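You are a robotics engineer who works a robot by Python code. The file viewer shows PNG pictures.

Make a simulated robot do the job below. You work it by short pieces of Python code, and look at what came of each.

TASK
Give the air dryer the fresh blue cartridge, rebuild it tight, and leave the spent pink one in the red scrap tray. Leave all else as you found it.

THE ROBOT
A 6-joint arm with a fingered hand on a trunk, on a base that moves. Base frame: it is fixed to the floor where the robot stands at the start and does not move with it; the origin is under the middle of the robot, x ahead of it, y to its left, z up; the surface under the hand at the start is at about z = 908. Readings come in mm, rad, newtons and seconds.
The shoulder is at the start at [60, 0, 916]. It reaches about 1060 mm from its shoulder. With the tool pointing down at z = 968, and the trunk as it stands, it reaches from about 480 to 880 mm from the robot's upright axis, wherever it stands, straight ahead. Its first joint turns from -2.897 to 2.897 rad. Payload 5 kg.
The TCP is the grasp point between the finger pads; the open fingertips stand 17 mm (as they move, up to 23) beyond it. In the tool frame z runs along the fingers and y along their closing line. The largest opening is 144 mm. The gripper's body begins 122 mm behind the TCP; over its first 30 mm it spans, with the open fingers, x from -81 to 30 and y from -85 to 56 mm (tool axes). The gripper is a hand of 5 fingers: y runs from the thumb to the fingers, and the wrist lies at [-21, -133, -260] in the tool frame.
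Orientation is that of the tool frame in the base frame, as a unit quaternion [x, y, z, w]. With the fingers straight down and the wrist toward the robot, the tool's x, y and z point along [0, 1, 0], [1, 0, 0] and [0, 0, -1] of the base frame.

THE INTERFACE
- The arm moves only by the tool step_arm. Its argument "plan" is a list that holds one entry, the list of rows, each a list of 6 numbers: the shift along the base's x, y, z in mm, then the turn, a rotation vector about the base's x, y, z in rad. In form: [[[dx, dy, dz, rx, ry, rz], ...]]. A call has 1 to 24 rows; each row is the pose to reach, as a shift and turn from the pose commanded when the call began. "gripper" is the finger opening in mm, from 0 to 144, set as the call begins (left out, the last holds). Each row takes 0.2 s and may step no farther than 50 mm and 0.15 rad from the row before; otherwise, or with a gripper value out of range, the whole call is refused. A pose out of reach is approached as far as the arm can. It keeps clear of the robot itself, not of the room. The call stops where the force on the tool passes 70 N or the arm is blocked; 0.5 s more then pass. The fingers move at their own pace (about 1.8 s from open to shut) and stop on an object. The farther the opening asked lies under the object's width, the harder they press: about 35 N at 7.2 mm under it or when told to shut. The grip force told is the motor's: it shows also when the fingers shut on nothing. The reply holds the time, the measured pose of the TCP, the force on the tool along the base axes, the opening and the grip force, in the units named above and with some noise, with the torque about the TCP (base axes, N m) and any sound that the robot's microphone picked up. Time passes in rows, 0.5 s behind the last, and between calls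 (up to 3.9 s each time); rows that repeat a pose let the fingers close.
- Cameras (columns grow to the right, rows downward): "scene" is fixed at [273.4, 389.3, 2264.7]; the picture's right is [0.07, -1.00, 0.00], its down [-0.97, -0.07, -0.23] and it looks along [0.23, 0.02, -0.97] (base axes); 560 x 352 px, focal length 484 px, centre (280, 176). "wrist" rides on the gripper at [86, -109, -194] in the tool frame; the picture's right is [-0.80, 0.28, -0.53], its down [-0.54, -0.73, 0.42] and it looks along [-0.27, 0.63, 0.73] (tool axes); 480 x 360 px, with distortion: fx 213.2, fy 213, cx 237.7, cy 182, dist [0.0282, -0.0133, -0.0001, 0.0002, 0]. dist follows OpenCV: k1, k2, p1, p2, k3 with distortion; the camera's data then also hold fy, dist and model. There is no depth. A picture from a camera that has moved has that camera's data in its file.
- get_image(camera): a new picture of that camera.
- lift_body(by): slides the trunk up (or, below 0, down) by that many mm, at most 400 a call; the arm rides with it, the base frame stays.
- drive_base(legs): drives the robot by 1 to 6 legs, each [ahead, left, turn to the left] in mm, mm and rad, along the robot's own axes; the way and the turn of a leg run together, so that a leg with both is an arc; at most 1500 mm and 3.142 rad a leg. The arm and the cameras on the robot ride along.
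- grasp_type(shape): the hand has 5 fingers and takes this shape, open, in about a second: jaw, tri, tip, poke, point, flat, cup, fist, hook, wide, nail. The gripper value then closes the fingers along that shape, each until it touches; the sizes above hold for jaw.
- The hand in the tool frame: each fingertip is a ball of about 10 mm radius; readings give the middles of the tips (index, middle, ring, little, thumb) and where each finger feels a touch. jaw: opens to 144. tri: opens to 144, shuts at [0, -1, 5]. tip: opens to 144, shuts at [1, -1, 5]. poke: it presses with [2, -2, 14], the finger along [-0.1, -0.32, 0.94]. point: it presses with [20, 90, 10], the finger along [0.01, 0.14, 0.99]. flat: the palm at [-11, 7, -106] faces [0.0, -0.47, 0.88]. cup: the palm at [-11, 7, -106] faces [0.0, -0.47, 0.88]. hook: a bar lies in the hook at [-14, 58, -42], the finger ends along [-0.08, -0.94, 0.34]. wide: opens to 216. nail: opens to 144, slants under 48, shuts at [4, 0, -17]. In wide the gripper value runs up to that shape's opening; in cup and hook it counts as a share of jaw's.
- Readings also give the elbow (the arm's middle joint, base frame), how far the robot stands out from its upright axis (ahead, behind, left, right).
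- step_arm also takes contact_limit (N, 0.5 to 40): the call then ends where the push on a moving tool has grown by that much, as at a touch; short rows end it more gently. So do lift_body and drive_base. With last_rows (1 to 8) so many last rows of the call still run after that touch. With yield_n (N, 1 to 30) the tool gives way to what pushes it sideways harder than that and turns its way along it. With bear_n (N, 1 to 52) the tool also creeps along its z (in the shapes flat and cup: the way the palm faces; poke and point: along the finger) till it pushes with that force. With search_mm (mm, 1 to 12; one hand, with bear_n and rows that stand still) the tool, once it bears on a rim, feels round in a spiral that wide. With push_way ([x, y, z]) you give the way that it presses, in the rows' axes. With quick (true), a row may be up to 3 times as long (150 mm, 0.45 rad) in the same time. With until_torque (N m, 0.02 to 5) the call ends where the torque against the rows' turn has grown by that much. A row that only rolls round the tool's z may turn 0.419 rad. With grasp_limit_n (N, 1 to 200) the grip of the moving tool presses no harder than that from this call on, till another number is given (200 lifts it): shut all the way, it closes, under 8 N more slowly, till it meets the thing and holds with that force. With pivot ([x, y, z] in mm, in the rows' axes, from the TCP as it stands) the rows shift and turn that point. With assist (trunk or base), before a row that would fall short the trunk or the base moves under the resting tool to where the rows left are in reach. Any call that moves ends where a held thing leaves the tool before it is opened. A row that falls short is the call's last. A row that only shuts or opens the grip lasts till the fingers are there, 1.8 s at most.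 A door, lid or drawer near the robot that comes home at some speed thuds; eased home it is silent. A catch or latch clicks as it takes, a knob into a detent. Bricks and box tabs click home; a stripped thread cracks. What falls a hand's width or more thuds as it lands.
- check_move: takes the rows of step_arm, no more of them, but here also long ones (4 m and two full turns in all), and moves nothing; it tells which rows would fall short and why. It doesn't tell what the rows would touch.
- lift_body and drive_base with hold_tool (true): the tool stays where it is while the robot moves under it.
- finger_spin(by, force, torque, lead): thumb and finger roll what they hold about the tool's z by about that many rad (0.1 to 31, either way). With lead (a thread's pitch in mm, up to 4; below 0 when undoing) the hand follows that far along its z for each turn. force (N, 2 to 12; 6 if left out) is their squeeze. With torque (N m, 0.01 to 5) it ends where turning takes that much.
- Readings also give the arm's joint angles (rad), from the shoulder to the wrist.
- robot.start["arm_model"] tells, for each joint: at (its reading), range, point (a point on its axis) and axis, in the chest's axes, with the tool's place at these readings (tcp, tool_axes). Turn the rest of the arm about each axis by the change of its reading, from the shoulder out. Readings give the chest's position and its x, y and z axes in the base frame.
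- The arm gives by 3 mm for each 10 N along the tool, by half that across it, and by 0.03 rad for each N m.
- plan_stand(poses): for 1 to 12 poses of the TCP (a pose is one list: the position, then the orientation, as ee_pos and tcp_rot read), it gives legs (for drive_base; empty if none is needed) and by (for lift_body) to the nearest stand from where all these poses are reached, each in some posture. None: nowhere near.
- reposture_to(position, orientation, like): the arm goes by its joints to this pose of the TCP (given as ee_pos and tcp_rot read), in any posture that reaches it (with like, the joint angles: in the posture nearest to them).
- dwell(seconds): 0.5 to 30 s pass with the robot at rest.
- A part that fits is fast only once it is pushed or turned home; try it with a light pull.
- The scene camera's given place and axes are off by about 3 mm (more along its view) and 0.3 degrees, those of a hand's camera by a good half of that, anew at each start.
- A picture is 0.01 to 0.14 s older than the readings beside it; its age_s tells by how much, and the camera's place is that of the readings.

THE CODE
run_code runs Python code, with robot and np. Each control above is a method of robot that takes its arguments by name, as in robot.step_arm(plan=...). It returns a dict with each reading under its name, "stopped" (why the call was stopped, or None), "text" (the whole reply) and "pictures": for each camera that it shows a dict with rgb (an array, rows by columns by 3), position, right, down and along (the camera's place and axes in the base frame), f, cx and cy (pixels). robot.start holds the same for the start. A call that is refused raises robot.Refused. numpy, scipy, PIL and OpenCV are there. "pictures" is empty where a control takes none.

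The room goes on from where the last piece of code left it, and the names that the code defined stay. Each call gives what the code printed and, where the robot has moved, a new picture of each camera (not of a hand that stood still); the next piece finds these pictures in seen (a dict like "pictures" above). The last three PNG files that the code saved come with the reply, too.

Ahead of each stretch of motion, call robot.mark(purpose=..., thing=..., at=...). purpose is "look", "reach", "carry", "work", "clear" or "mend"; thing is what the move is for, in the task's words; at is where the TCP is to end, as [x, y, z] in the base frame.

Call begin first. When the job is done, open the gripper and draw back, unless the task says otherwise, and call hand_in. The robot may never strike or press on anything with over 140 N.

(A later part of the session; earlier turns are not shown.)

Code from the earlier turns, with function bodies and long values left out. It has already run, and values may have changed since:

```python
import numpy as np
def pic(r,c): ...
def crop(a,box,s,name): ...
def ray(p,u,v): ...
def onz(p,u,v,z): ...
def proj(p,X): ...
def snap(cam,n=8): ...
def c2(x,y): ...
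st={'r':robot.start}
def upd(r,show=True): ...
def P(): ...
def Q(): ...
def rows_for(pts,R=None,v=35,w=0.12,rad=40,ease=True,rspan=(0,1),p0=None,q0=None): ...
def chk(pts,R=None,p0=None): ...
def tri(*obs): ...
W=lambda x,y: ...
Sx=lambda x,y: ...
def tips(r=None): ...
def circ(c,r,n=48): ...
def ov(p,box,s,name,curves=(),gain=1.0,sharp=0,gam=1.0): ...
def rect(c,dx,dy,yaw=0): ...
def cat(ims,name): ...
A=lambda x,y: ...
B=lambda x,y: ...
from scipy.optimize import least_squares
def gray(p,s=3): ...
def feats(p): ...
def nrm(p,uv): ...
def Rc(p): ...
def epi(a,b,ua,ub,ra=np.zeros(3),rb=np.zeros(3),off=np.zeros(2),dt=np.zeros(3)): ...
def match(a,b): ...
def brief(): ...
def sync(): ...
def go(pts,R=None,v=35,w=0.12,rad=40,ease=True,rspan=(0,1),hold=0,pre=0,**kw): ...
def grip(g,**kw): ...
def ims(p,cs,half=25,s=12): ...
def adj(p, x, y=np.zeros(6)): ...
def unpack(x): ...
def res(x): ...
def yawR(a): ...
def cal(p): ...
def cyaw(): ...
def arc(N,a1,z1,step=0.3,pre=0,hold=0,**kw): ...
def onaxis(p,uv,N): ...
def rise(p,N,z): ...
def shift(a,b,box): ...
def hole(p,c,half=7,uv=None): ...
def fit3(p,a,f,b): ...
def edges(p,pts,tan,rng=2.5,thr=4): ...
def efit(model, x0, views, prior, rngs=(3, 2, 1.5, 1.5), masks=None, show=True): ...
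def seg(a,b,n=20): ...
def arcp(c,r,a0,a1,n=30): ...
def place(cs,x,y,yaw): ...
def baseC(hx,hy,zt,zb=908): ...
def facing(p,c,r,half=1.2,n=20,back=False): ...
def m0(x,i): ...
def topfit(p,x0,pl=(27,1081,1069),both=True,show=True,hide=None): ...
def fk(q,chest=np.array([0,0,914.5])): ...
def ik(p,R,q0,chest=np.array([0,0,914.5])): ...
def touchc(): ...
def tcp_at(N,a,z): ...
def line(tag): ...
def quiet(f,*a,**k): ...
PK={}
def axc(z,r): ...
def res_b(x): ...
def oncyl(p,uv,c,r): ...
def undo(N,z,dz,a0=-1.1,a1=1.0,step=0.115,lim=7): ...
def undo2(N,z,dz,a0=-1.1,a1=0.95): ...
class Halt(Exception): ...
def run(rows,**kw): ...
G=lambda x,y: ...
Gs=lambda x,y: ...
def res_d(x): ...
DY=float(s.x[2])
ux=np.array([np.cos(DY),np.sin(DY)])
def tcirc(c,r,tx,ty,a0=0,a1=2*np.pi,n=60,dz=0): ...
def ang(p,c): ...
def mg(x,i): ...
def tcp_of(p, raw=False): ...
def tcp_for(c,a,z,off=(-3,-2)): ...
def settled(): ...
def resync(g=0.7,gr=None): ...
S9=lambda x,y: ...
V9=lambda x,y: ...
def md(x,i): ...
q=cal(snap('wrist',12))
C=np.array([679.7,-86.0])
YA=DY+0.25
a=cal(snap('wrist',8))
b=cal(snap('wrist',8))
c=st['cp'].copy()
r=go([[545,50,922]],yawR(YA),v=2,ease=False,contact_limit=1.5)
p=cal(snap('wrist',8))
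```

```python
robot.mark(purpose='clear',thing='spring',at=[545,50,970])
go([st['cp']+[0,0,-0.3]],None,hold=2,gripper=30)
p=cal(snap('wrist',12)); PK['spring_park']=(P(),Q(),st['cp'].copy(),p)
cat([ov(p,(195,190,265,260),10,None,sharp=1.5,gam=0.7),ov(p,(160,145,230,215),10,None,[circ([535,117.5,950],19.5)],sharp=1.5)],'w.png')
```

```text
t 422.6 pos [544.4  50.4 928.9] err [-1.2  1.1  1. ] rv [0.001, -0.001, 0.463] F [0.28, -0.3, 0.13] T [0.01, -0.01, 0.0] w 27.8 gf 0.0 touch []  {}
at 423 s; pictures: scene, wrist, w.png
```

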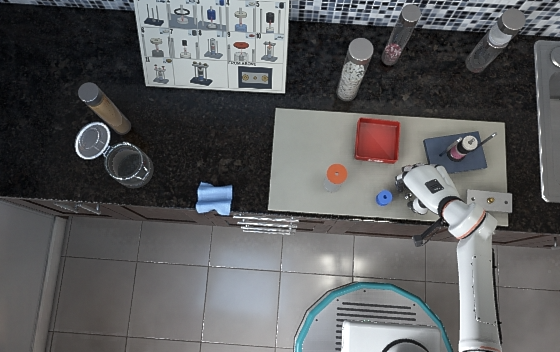

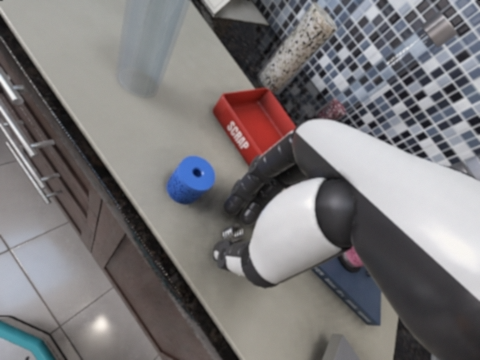

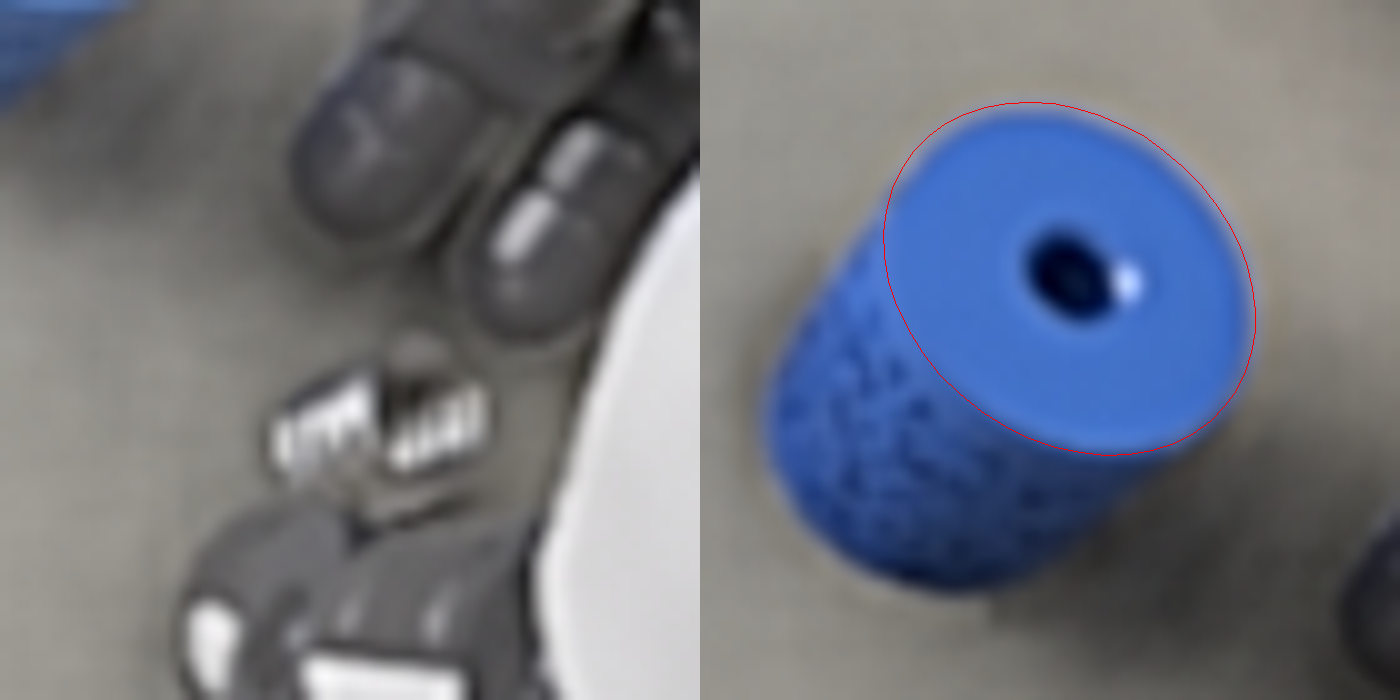

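```python
robot.mark(purpose='reach',thing='dark cartridge with the upper felt disc',at=[679,-83,1032])
C=np.array([680.0,-86.5])
g=tcp_for(C,YA,1032,(-4,-1))
go([[545,50,975]],yawR(YA),v=30) if False else None
go([[545,50,1130],[g[0],g[1],1135],[g[0],g[1],1085]],yawR(YA),v=45,rad=60)
resync(0.6)
p=cal(snap('wrist',12)); s=cal(snap('scene',8))
cat([ov(p,(180,195,260,275),11,None,[axc(1036,19),axc(1058,4)],sharp=1.5,gam=0.7),ov(s,(370,175,430,215),14,None)],'w.png')
```

```text
t 426.0 pos [ 678.2  -82.3 1084.4] err [-0.9  0.2 -0.6] rv [-0.003, -0.003, 0.465] F [0.5, -0.2, -0.4] T [-0.03, -0.02, 0.0] w 27.8 gf 0.0 touch []  {}
   settled [ 678.9  -81.1 1084.8] err [-0.2  1.4 -0.2] [-0.003, -0.003, 0.0]
at 426 s; pictures: scene, wrist, w.png
```

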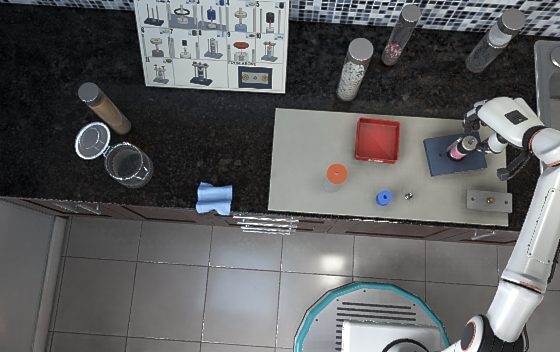

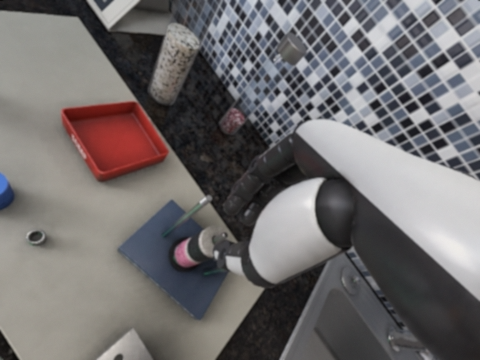

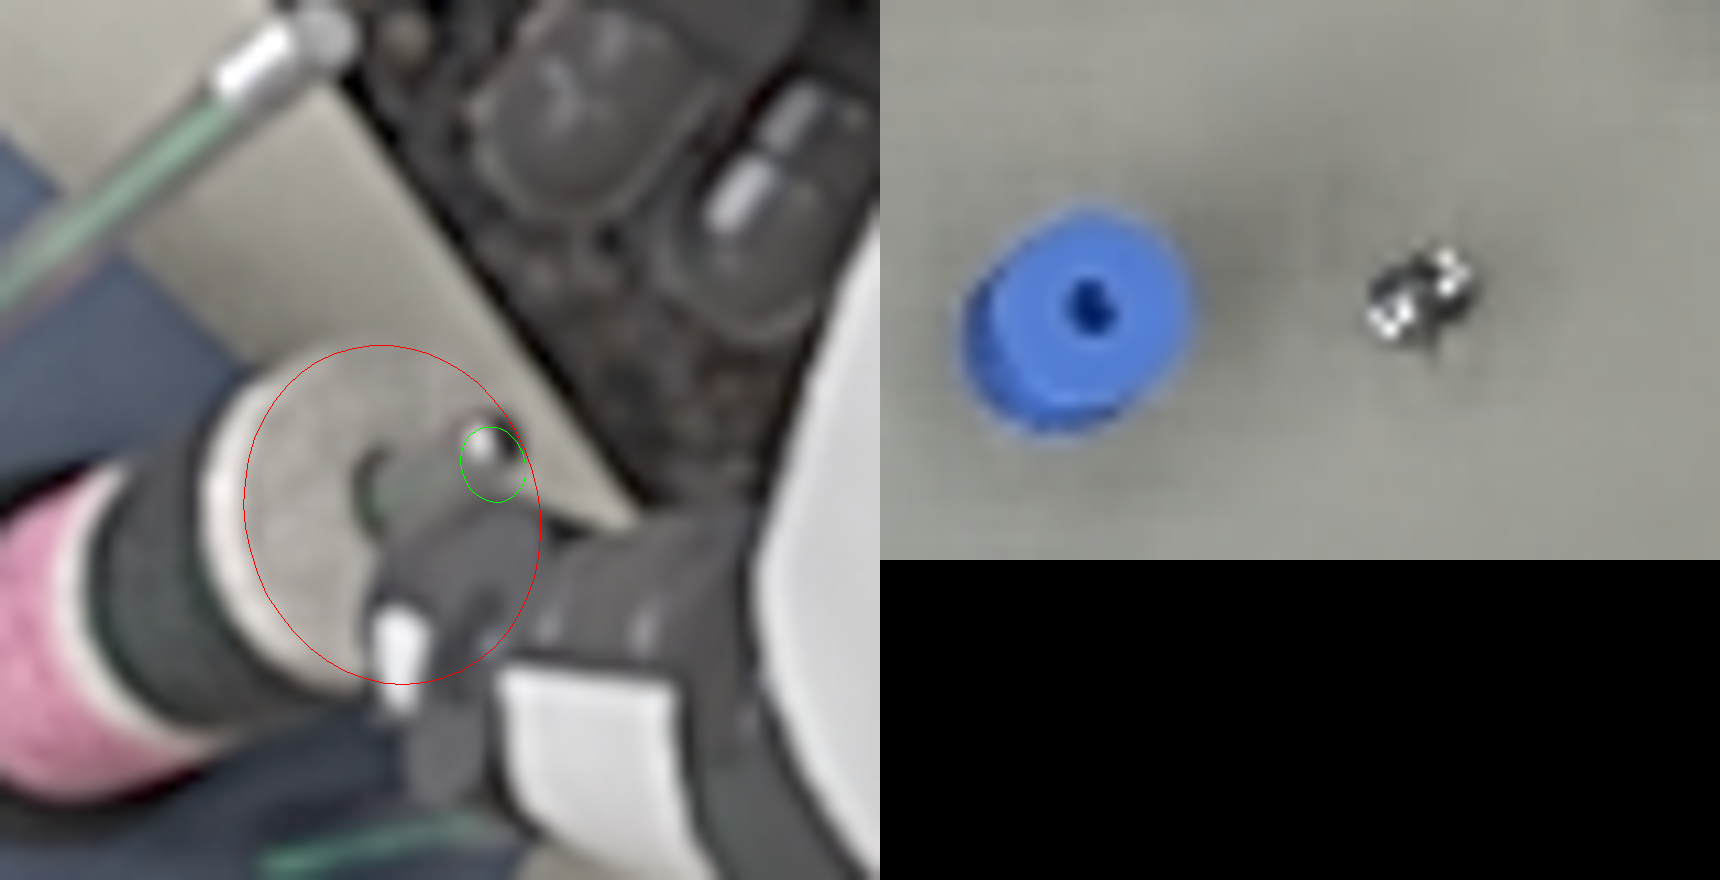

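```python
go([g],yawR(YA),v=8,gripper=62,contact_limit=2)
if st['r']['stopped'] or st['r'].get('touch'): raise Halt('touch')
a=cal(snap('wrist',8))
r=grip(24,grasp_limit_n=6); print(r['fingertips'])
b=cal(snap('wrist',8)); PK['carbon_grasp']=(P(),Q(),st['cp'].copy(),b)
def tcen():
    t=np.array([x for x in st['r']['touch'] if x is not None])
    if len(t)!=3: return None
    s=least_squares(lambda c:np.linalg.norm(t[:,:2]-c[:2],axis=1)-c[2],[-3,0,15]).x
    print('   centre in tool',s,'base',P()+Q().apply([s[0],s[1],t[:,2].mean()])); return s
tcen()
cat([ov(w,(190,185,270,265),10,None,[axc(1036,19),axc(1058,4)],sharp=1.5,gam=0.7) for w in (a,b)],'w.png')
```

```text
t 428.7 pos [ 676.7  -83.2 1032.8] err [-2.4 -0.7  0.8] rv [-0.003, -0.003, 0.465] F [0.0, -0.4, 0.0] T [-0.01, 0.01, 0.0] w 59.6 gf 0.2 touch []  {}
t 430.0 pos [ 676.7  -83.4 1032.9] err [-2.4 -0.9  0.9] rv [-0.003, -0.003, 0.465] F [0.01, -0.28, -0.18] T [0.02, -0.01, 0.0] w 29.3 gf 5.7 touch [(0, [4.9, 17.8, 4.7]), (1, [-11.0, 18.4, 5.1]), (4, [0.0, -16.6, 4.0])]  {}
[[8.9, 24.2, 5.6], [-14.6, 24.2, 5.6], [-39.6, 19.8, 0.0], [-60.2, 23.2, -18.4], [0.5, -28.0, 3.4]]
   centre in tool [-3.7  1.5 18.4] base [ 679.7  -86.  1028.3]
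at 430 s; pictures: scene, wrist, w.png
```

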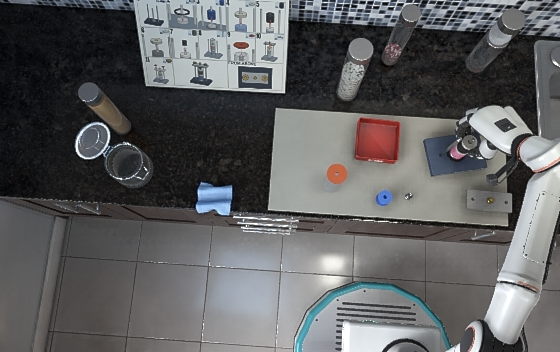

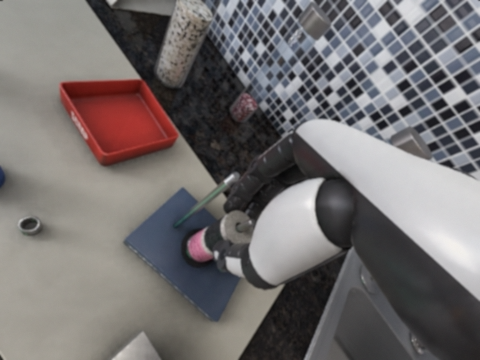

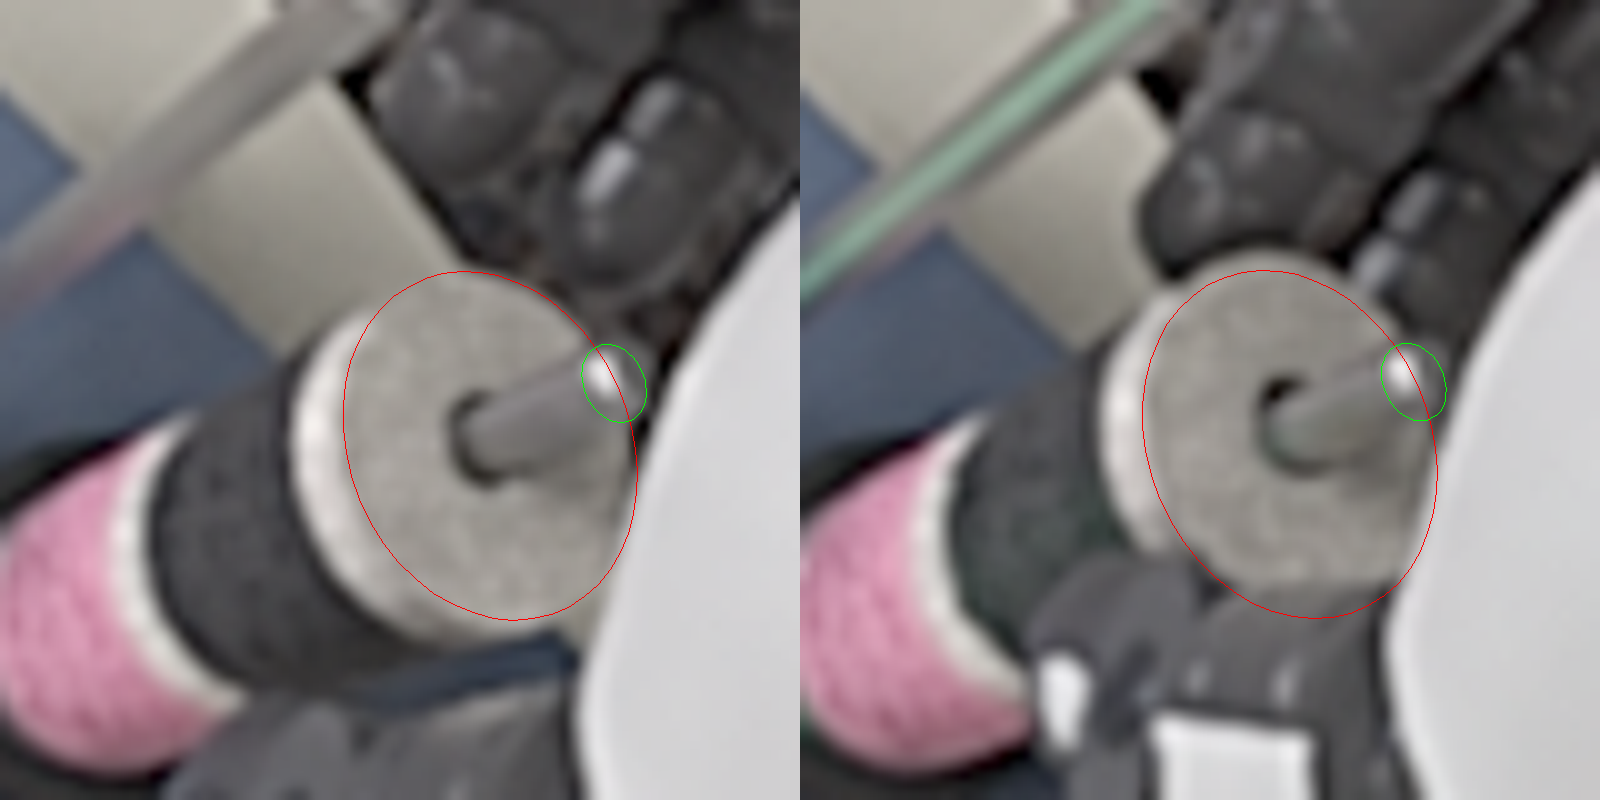

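```python
robot.mark(purpose='carry',thing='dark cartridge with the upper felt disc to the mat',at=[545,-15,952])
c=st['cp'].copy()
go([c+[0,0,84]],None,v=8,contact_limit=3)
if st['r']['stopped']: raise Halt('force')
tcen()
p=cal(snap('wrist',8)); PK['carbon_up']=p; s=cal(snap('scene',8))
cat([ov(p,(165,190,265,290),9,None,sharp=1.5,gam=0.7),ov(s,(430,110,510,180),11,None)],'w.png')
```

```text
t 433.9 pos [ 677.1  -81.6 1115.4] err [-2.   0.9 -0.6] rv [-0.004, -0.004, 0.465] F [-0.9, 0.2, -0.3] T [-0.01, 0.01, -0.02] w 28.4 gf 5.8 touch [(0, [4.5, 15.9, 5.2]), (1, [-11.1, 18.6, 4.9]), (4, [-0.2, -16.4, 3.9])]  {}
   centre in tool [-6.1  1.  18.3] base [ 680.7  -86.7 1110.8]
at 434 s; pictures: scene, wrist, w.png
```

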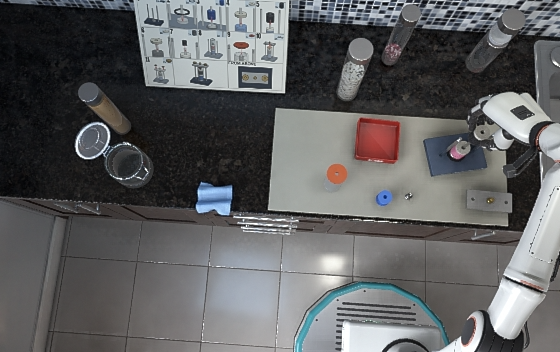

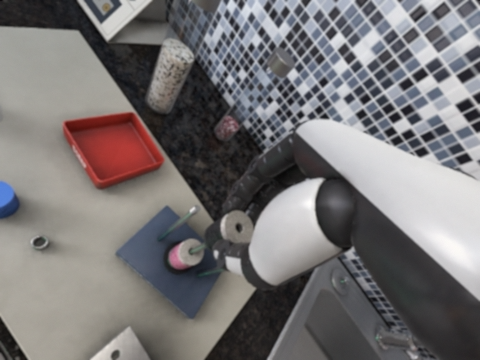

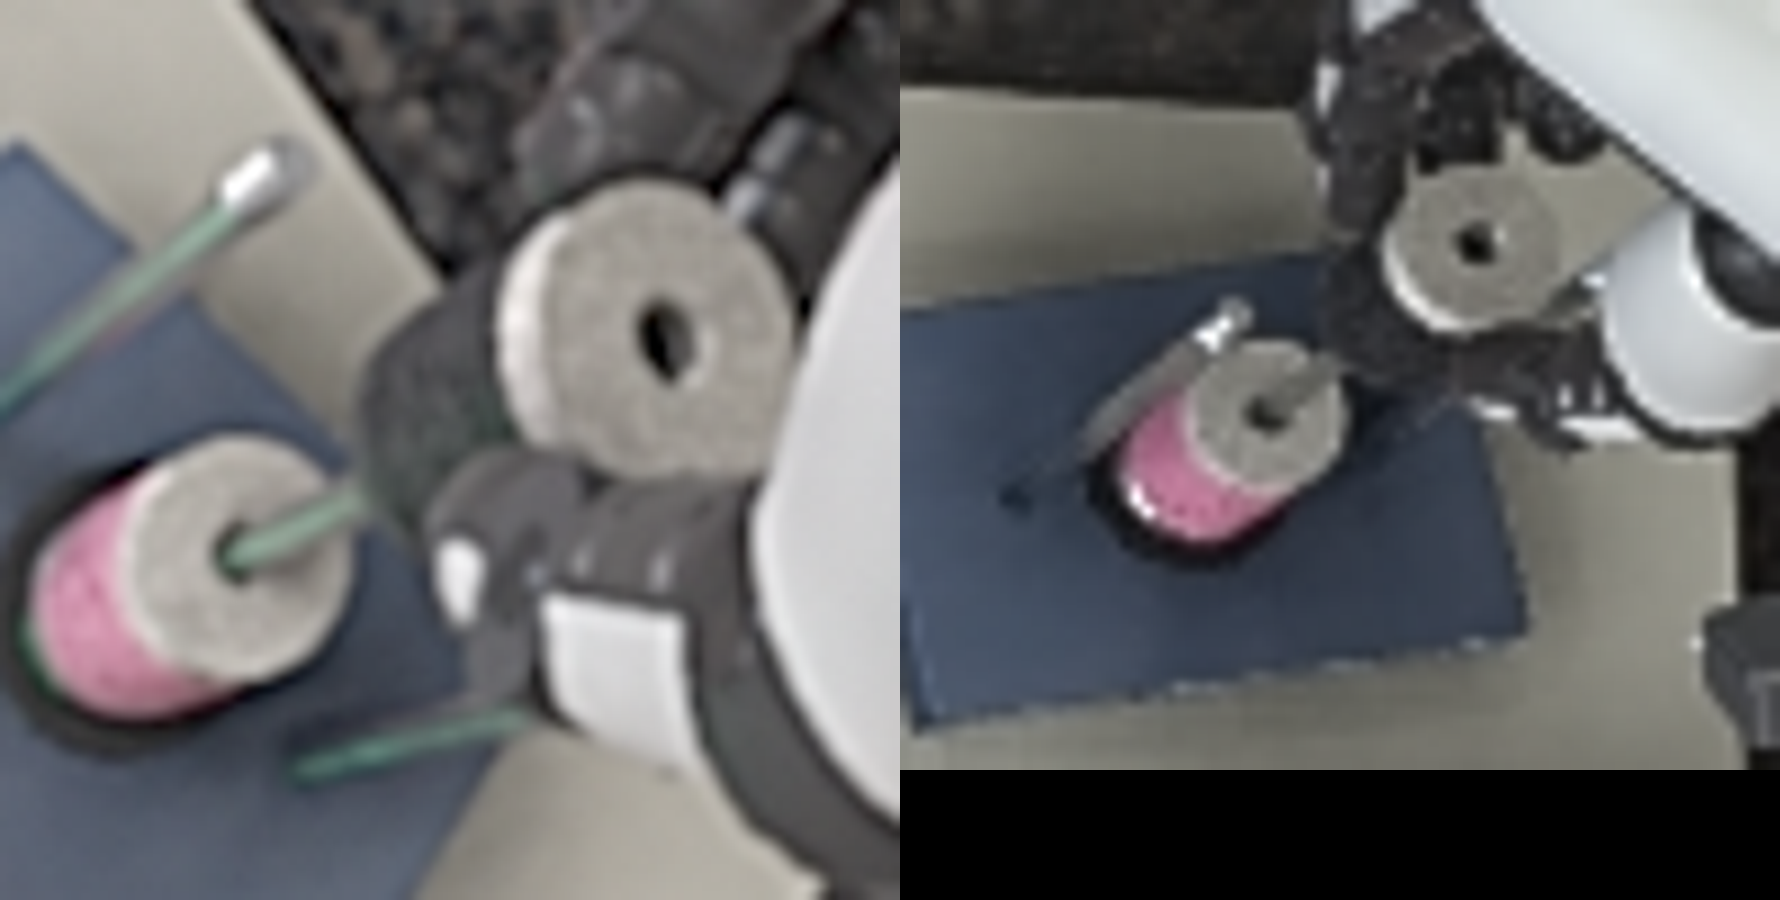

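```python
c=st['cp'].copy()
go([[c[0],c[1],1138],[*(c[:2]-85*ux),1138],[545,-15,1040],[545,-15,962]],yawR(YA),v=36,rad=35)
resync(0.6)
wC=cal(snap('wrist',12))
r=go([[545,-15,946]],yawR(YA),v=2.5,ease=False,contact_limit=1.5)
if not r['stopped']: raise Halt('no touch')
robot.mark(purpose='clear',thing='dark cartridge',at=[545,-15,1000])
go([st['cp']+[0,0,-0.5]],None,hold=2,gripper=60)
p=cal(snap('wrist',12)); PK['carbon_park']=(P(),Q(),st['cp'].copy(),p)
cat([ov(p,(185,190,265,270),10,None,sharp=1.5,gam=0.7)],'w.png')
```

```text
t 436.5 pos [544.5 -17.1 962. ] err [-0.5 -2.1  0. ] rv [-0.001, -0.001, 0.465] F [0.1, 0.0, -0.8] T [0.01, 0.0, -0.01] w 28.8 gf 5.9 touch [(0, [6.1, 16.4, 5.6]), (1, [-11.8, 18.1, 5.7]), (4, [-0.2, -16.9, 3.5])]  {}
   settled [545.8 -15.8 962.2] err [ 0.8 -0.8  0.2] [-0.002, -0.001, -0.001]
t 438.3 pos [543.3 -16.2 951.3] err [-1.8 -1.  -0. ] rv [-0.001, -0.001, 0.465] F [0.5, 0.4, -0.2] T [-0.02, 0.01, 0.01] w 28.0 gf 5.7 touch [(0, [5.6, 16.1, 4.9]), (1, [-12.0, 17.8, 5.1]), (4, [-1.1, -17.0, 3.9])] stopped in row 7: the force on the tool changed by as much as was asked; th {}
t 440.7 pos [542.8 -15.9 950.9] err [-2.3 -0.7  0.1] rv [-0.001, -0.001, 0.465] F [0.26, 0.1, -0.31] T [0.0, -0.03, -0.04] w 58.1 gf 0.0 touch []  {}
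at 441 s; pictures: scene, wrist, w.png
```

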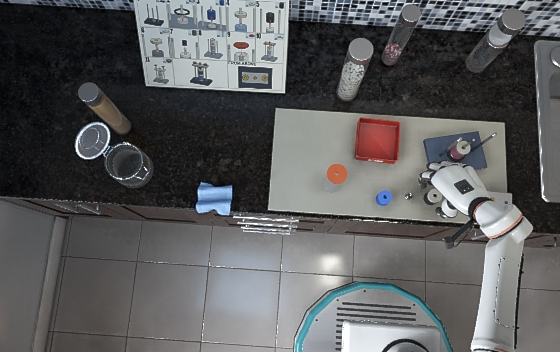

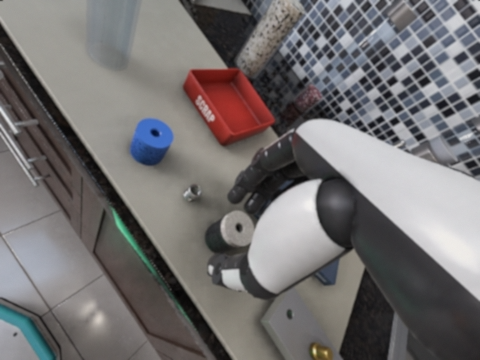

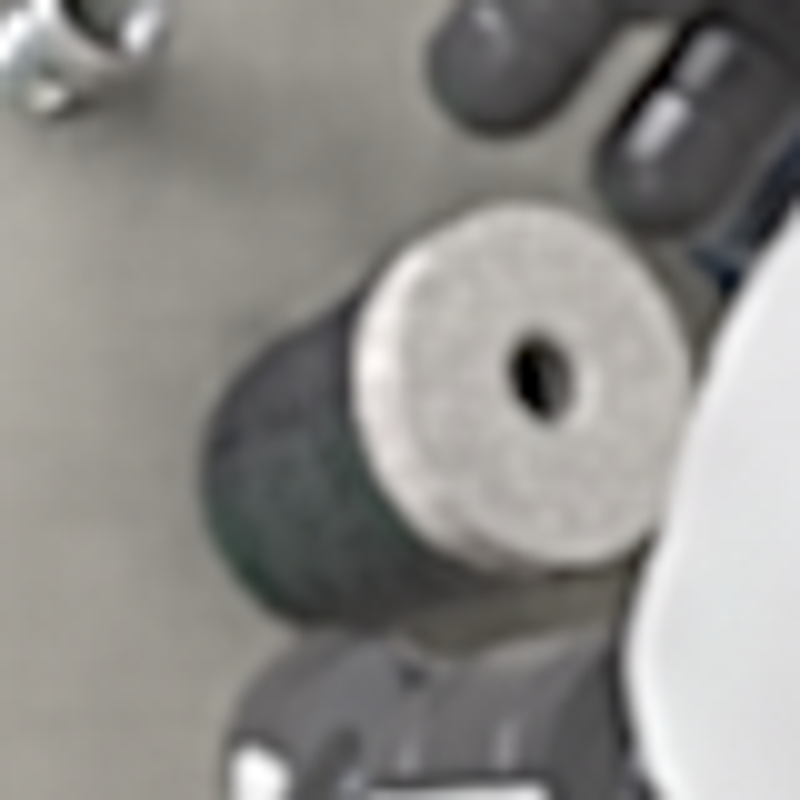

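```python
robot.mark(purpose='reach',thing='lower felt disc',at=[679,-82,995])
YB=DY+0.33
g=tcp_for(C,YB,995,(-4,-0.5))
go([[545,-15,1130],[g[0],g[1],1135],[g[0],g[1],1045]],yawR(YB),v=42,rad=55)
resync(0.6)
a=cal(snap('wrist',8))
r=go([g],yawR(YB),v=6,contact_limit=2)
b=cal(snap('wrist',8)); s=cal(snap('scene',8))
cat([ov(b,(170,140,290,270),7,None,[axc(989.7,19),axc(983.7,19)],sharp=1.5,gam=0.7),ov(s,(420,110,520,190),9,None)],'w.png')
```

```text
t 443.7 pos [ 678.7  -83.4 1044.4] err [ 0.3 -0.6 -0.6] rv [0.007, -0.001, 0.544] F [-0.2, -0.4, -0.1] T [-0.01, -0.04, 0.0] w 58.0 gf 0.0 touch []  {}
   settled [ 679.   -82.2 1045.2] err [0.6 0.6 0.2] [0.006, 0.002, -0.0]
t 447.1 pos [675.8 -82.9 996.1] err [-2.6 -0.1  1.1] rv [-0.001, 0.001, 0.544] F [0.9, -0.2, 0.6] T [0.0, 0.01, -0.03] w 58.0 gf 0.0 touch []  {}
at 447 s; pictures: scene, wrist, w.png
```

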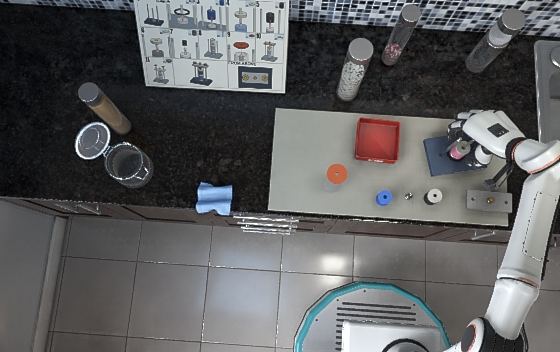

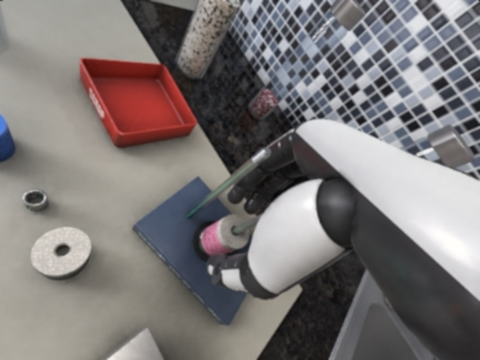

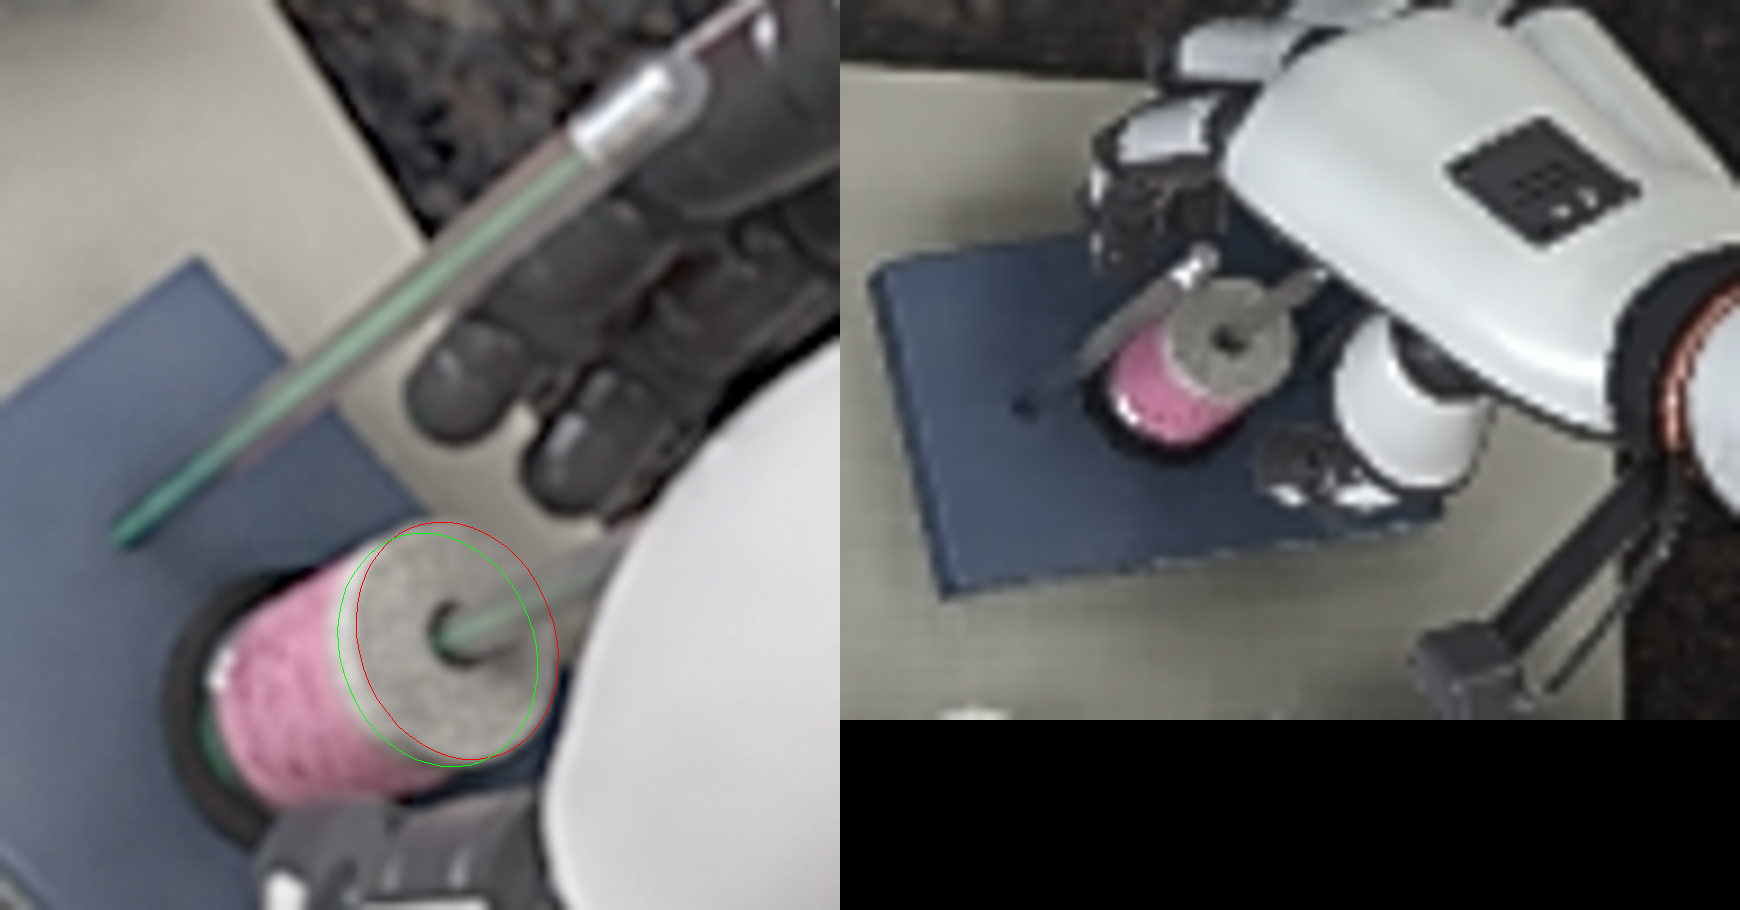

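```python
go([st['cp']+[1.5,0,-1.2]],None,hold=3,gripper=26,grasp_limit_n=3.5); tcen(); print(st['r']['fingertips'])
a=cal(snap('wrist',8)); PK['disc_grasp']=(P(),Q(),st['cp'].copy(),a)
if tcen() is None: raise Halt('grip')
robot.mark(purpose='carry',thing='lower felt disc onto the fresh blue cartridge',at=[534,121,960])
go([st['cp']+[0,0,25]],None,v=6,contact_limit=2.5)
b=cal(snap('wrist',8)); s=cal(snap('scene',8))
cat([ov(a,(180,190,265,275),7,None,sharp=1.5,gam=0.7),ov(b,(180,190,265,275),7,None,sharp=1.5,gam=0.7),ov(s,(435,120,495,180),10,None)],'w.png')
```

```text
t 448.4 pos [675.8 -83.9 993.9] err [-4.1 -1.1  0.1] rv [-0.001, 0.001, 0.544] F [-0.21, -0.2, 0.07] T [-0.02, -0.01, 0.01] w 31.0 gf 2.8 touch [(0, [5.2, 17.3, 5.4]), (1, [-13.1, 17.9, 6.2]), (4, [-1.4, -17.0, 6.2])]  {}
   centre in tool [-4.5  1.4 18.6] base [679.3 -87.  988. ]
[[8.0, 25.7, 4.9], [-15.0, 27.0, 6.4], [-39.1, 20.7, 0.7], [-60.9, 23.6, -17.1], [0.5, -26.4, 4.4]]
   centre in tool [-4.5  1.4 18.6] base [679.3 -87.  988. ]
t 449.9 pos [ 679.5  -83.3 1009.9] err [0. 0. 0.] rv [-0.001, 0.004, 0.544] F [0.8, 0.9, 0.9] T [0.01, -0.02, 0.04] w 27.0 gf 3.1 touch [] stopped in row 6: the held thing left the tool; the commanded pose is now t {}
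Traceback (most recent call last):
  File "code66", line 6, in <module>
    go([st['cp']+[0,0,25]],None,v=6,contact_limit=2.5)
    ~~^^^^^^^^^^^^^^^^^^^^^^^^^^^^^^^^^^^^^^^^^^^^^^^^
  File "code11", line 18, in go
    return run([[0.]*6]*pre+rows+[rows[-1]]*hold,**kw)
  File "code40", line 6, in run
    if r['stopped'] and not (('contact_limit' in kw or 'until_torque' in kw or 'search_mm' in kw) and 'left the tool' not in r['stopped']): raise Halt(r['stopped'])
                                                                                                                                            ^^^^^^^^^^^^^^^^^^^^^^^^
Halt: stopped in row 6: the held thing left the tool; the commanded pose is now the measured one
at 450 s; pictures: scene, wrist
```

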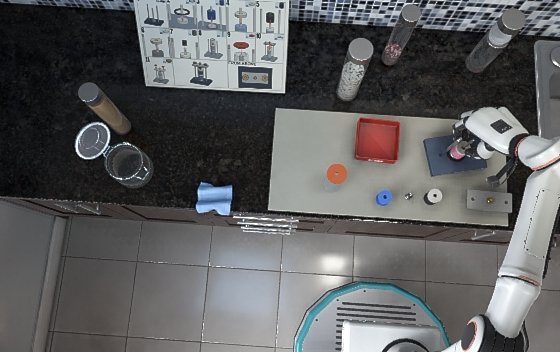

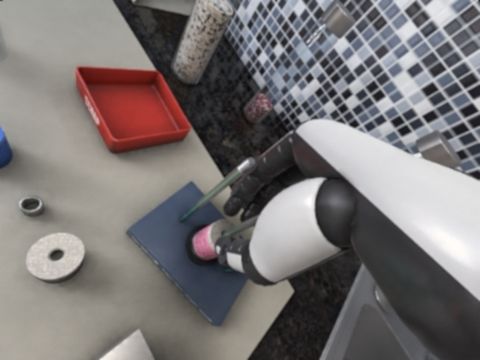

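```python
b=cal(snap('wrist',8)); s=cal(snap('scene',8))
cat([ov(a,(180,190,265,275),7,None,[axc(989.7,19)],sharp=1.5,gam=0.7),ov(b,(180,190,265,275),7,None,[axc(989.7,19)],sharp=1.5,gam=0.7),ov(s,(435,120,495,180),10,None)],'w.png')
```

```text
at 450 s; pictures: w.png
```

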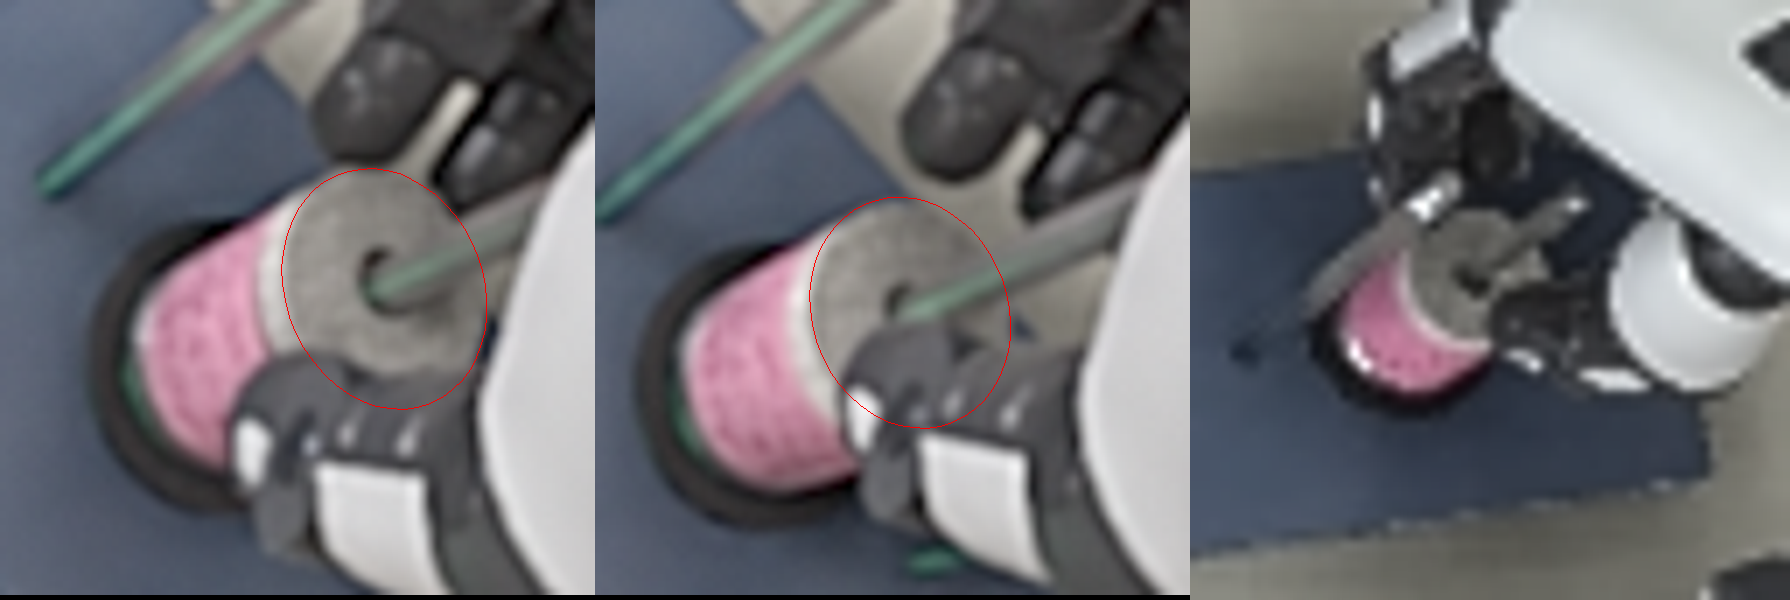

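```python
robot.mark(purpose='mend',thing='grip the lower felt disc anew',at=[678,-82.5,992])
go([[679.7,-82.5,991.8]],yawR(YB),v=6,pre=1,gripper=54,contact_limit=2)
if st['r']['stopped'] or st['r'].get('touch'): raise Halt('touch')
grip(14,grasp_limit_n=5); tcen(); print(st['r']['fingertips'])
a=cal(snap('wrist',8)); PK['disc_grasp']=(P(),Q(),st['cp'].copy(),a)
def trunk(by,**kw):
    z0=st['r']['chest position'][2]; p0=P()
    r=upd(robot.lift_body(by=by,**kw),show=False); dz=r['chest position'][2]-z0
    st['cp']=st['cp']+[0,0,by if not r['stopped'] else dz]
    print('trunk t',r['t'],'dz',round(dz,1),'pos',P(),'moved',P()-p0,'F',r['ft_force'],'w',r['width'],'gf',r['finger_force'],'touch',[(i,x) for i,x in enumerate(r.get('touch') or []) if x],r['stopped'],r['trunk travel left (down, up)'])
    if r['stopped'] and ('contact_limit' not in kw or 'left the tool' in r['stopped']): raise Halt(r['stopped'])
    return r
robot.mark(purpose='carry',thing='lower felt disc onto the fresh blue cartridge',at=[534,121,958])
try: trunk(25,contact_limit=3)
finally:
    b=cal(snap('wrist',8)); s=cal(snap('scene',8))
    cat([ov(a,(180,190,265,275),7,None,sharp=1.5,gam=0.7),ov(b,(180,190,265,275),7,None,sharp=1.5,gam=0.7),ov(s,(435,120,495,180),10,None)],'w.png')
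```

```text
t 451.9 pos [678.7 -83.7 992.5] err [-1.  -1.2  0.7] rv [-0.001, 0.001, 0.544] F [0.3, 0.1, 0.5] T [0.01, 0.01, -0.02] w 53.7 gf 0.0 touch []  {}
t 453.2 pos [678.4 -84.1 992.4] err [-1.3 -1.6  0.6] rv [-0.001, 0.001, 0.544] F [-0.45, -0.27, 0.14] T [0.01, 0.03, 0.04] w 30.8 gf 4.6 touch [(0, [5.6, 16.5, 4.4]), (1, [-10.9, 18.3, 5.1]), (4, [-1.2, -18.5, 3.8])]  {}
   centre in tool [-4.5  0.3 19.1] base [681.  -87.8 988. ]
[[9.0, 25.0, 5.5], [-16.1, 25.6, 5.3], [-38.8, 19.6, 0.8], [-61.3, 23.9, -16.3], [-0.5, -26.5, 3.4]]
trunk t 455.3 dz 22.2 pos [ 677.9  -85.4 1017.6] moved [-0.5 -1.3 25.2] F [0.2, 0.3, -0.7] w 30.1 gf 5.0 touch [(0, [5.5, 17.2, 4.8]), (1, [-11.0, 18.3, 4.7]), (4, [-1.1, -16.7, 5.5])] None [-350.0, 240.0]
at 455 s; pictures: scene, wrist, w.png
```

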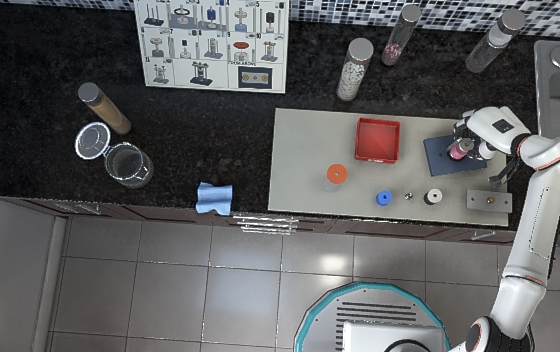

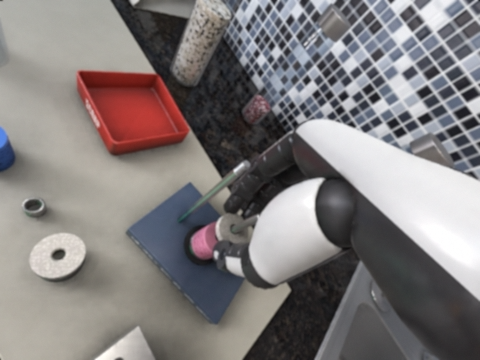

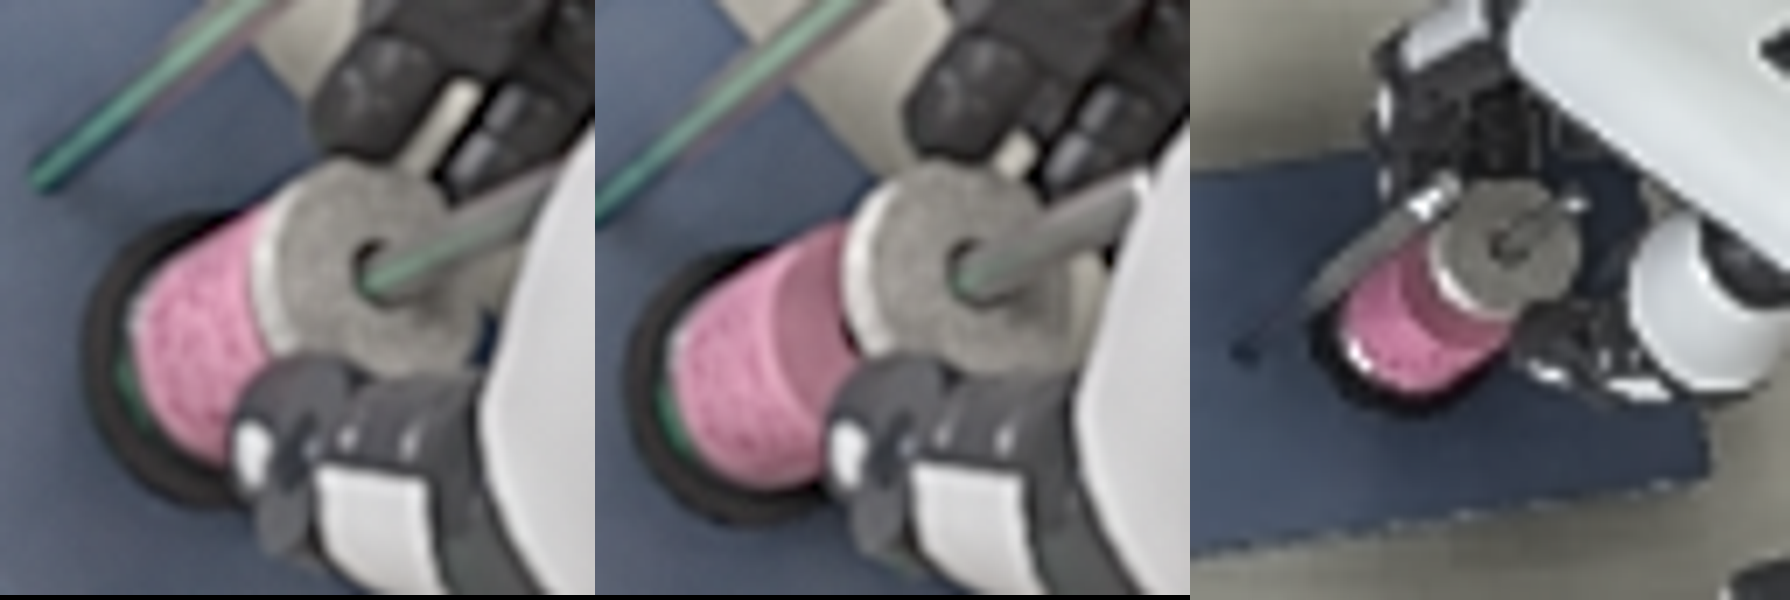

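```python
try: trunk(60,contact_limit=3)
finally:
    c_=cal(snap('wrist',8)); s=cal(snap('scene',8))
    cat([ov(b,(180,190,265,275),7,None,sharp=1.5,gam=0.7),ov(c_,(180,190,265,275),7,None,sharp=1.5,gam=0.7),ov(s,(435,120,495,180),10,None)],'w.png')
print(st['r']['chest position'])
```

```text
trunk t 459.7 dz 62.3 pos [ 678.9  -84.4 1075.7] moved [ 1.   1.  58.1] F [0.5, -1.2, 0.8] w 28.2 gf 5.0 touch [(0, [5.8, 17.1, 6.3]), (1, [-11.0, 18.0, 5.9]), (4, [-0.3, -17.1, 5.0])] None [-410.0, 180.0]
[1.5, -1.0, 1000.6]
at 460 s; pictures: scene, wrist, w.png
```

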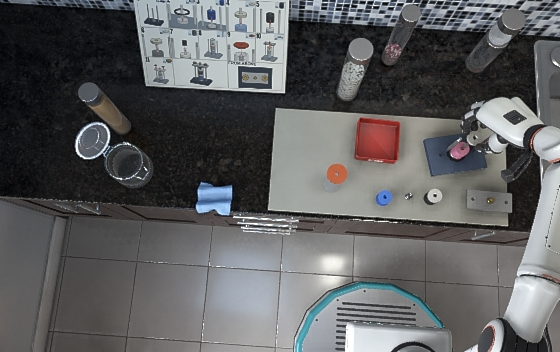

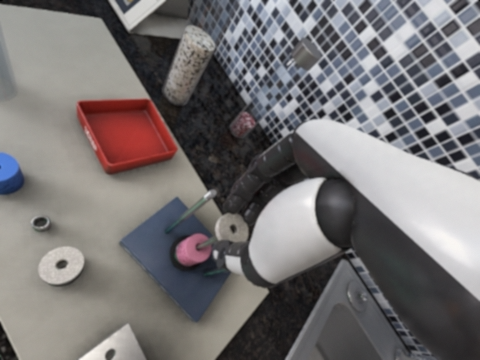

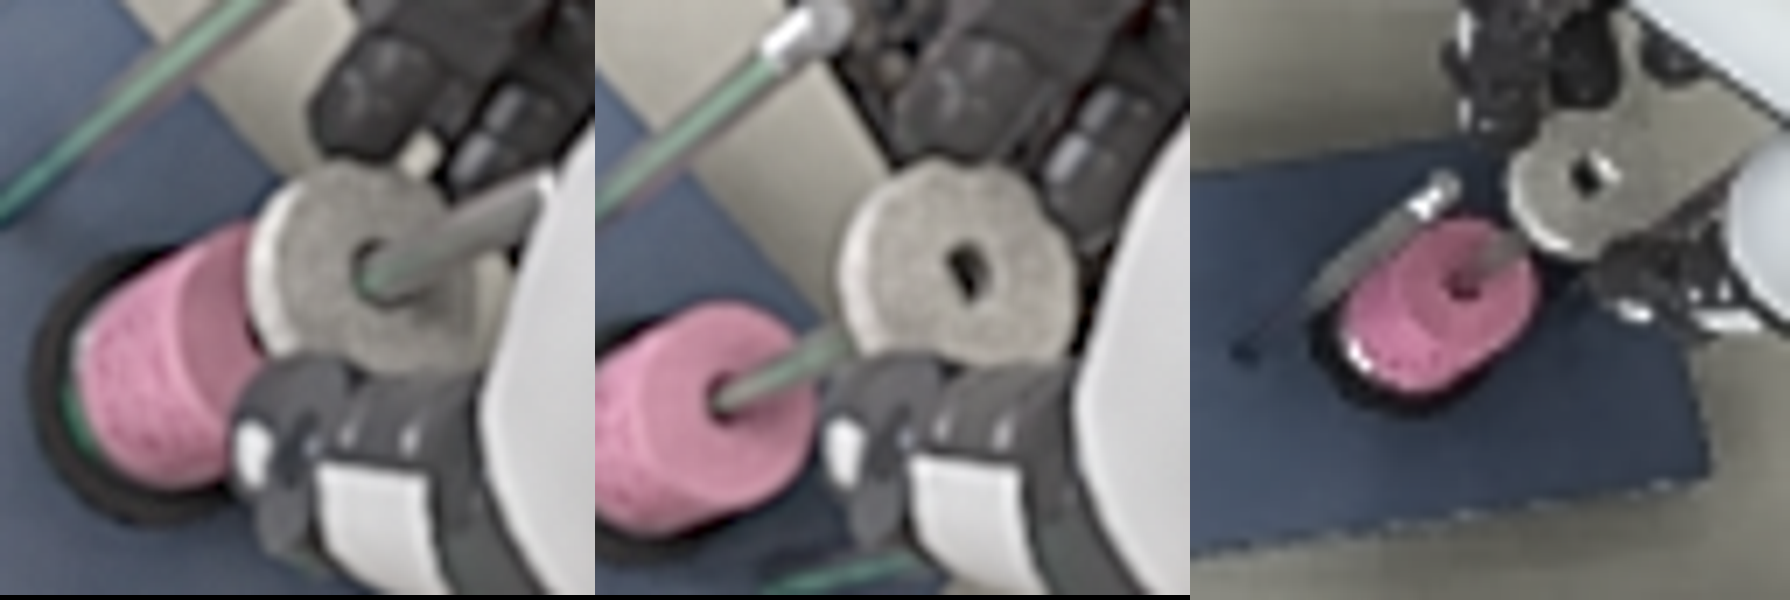

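```python
BL=np.array([535.0,117.5])
c=st['cp'].copy(); g=tcp_for(BL,YB,970,(-4,0.3))
try: go([[c[0],c[1],1122],[*(c[:2]-70*ux),1120],[g[0],g[1],1020],g],yawR(YB),v=42,rad=30)
finally:
    p=cal(snap('wrist',6)); tcen() if st['r'].get('touch') else None
    cat([ov(c_,(180,190,265,275),9,None,sharp=1.5,gam=0.7),ov(p,(180,190,265,275),9,None,[circ([*BL,948.5],19),circ([*BL,908],19)],sharp=1.5,gam=0.7)],'w.png')
    print(settled()[0])
```

```text
t 462.7 pos [531.5 118.3 970.3] err [-1.2 -2.5  0.3] rv [-0.004, -0.004, 0.542] F [-0.6, 0.0, -1.0] T [0.01, -0.04, 0.01] w 28.3 gf 5.3 touch [(0, [6.3, 17.1, 5.8]), (1, [-10.3, 18.1, 5.9]), (4, [-0.2, -16.8, 6.2])]  {}
   centre in tool [-3.   1.3 18.3] base [534.2 116.4 964.4]
[531.4 119.6 970.9]
at 463 s; pictures: scene, wrist, w.png
```

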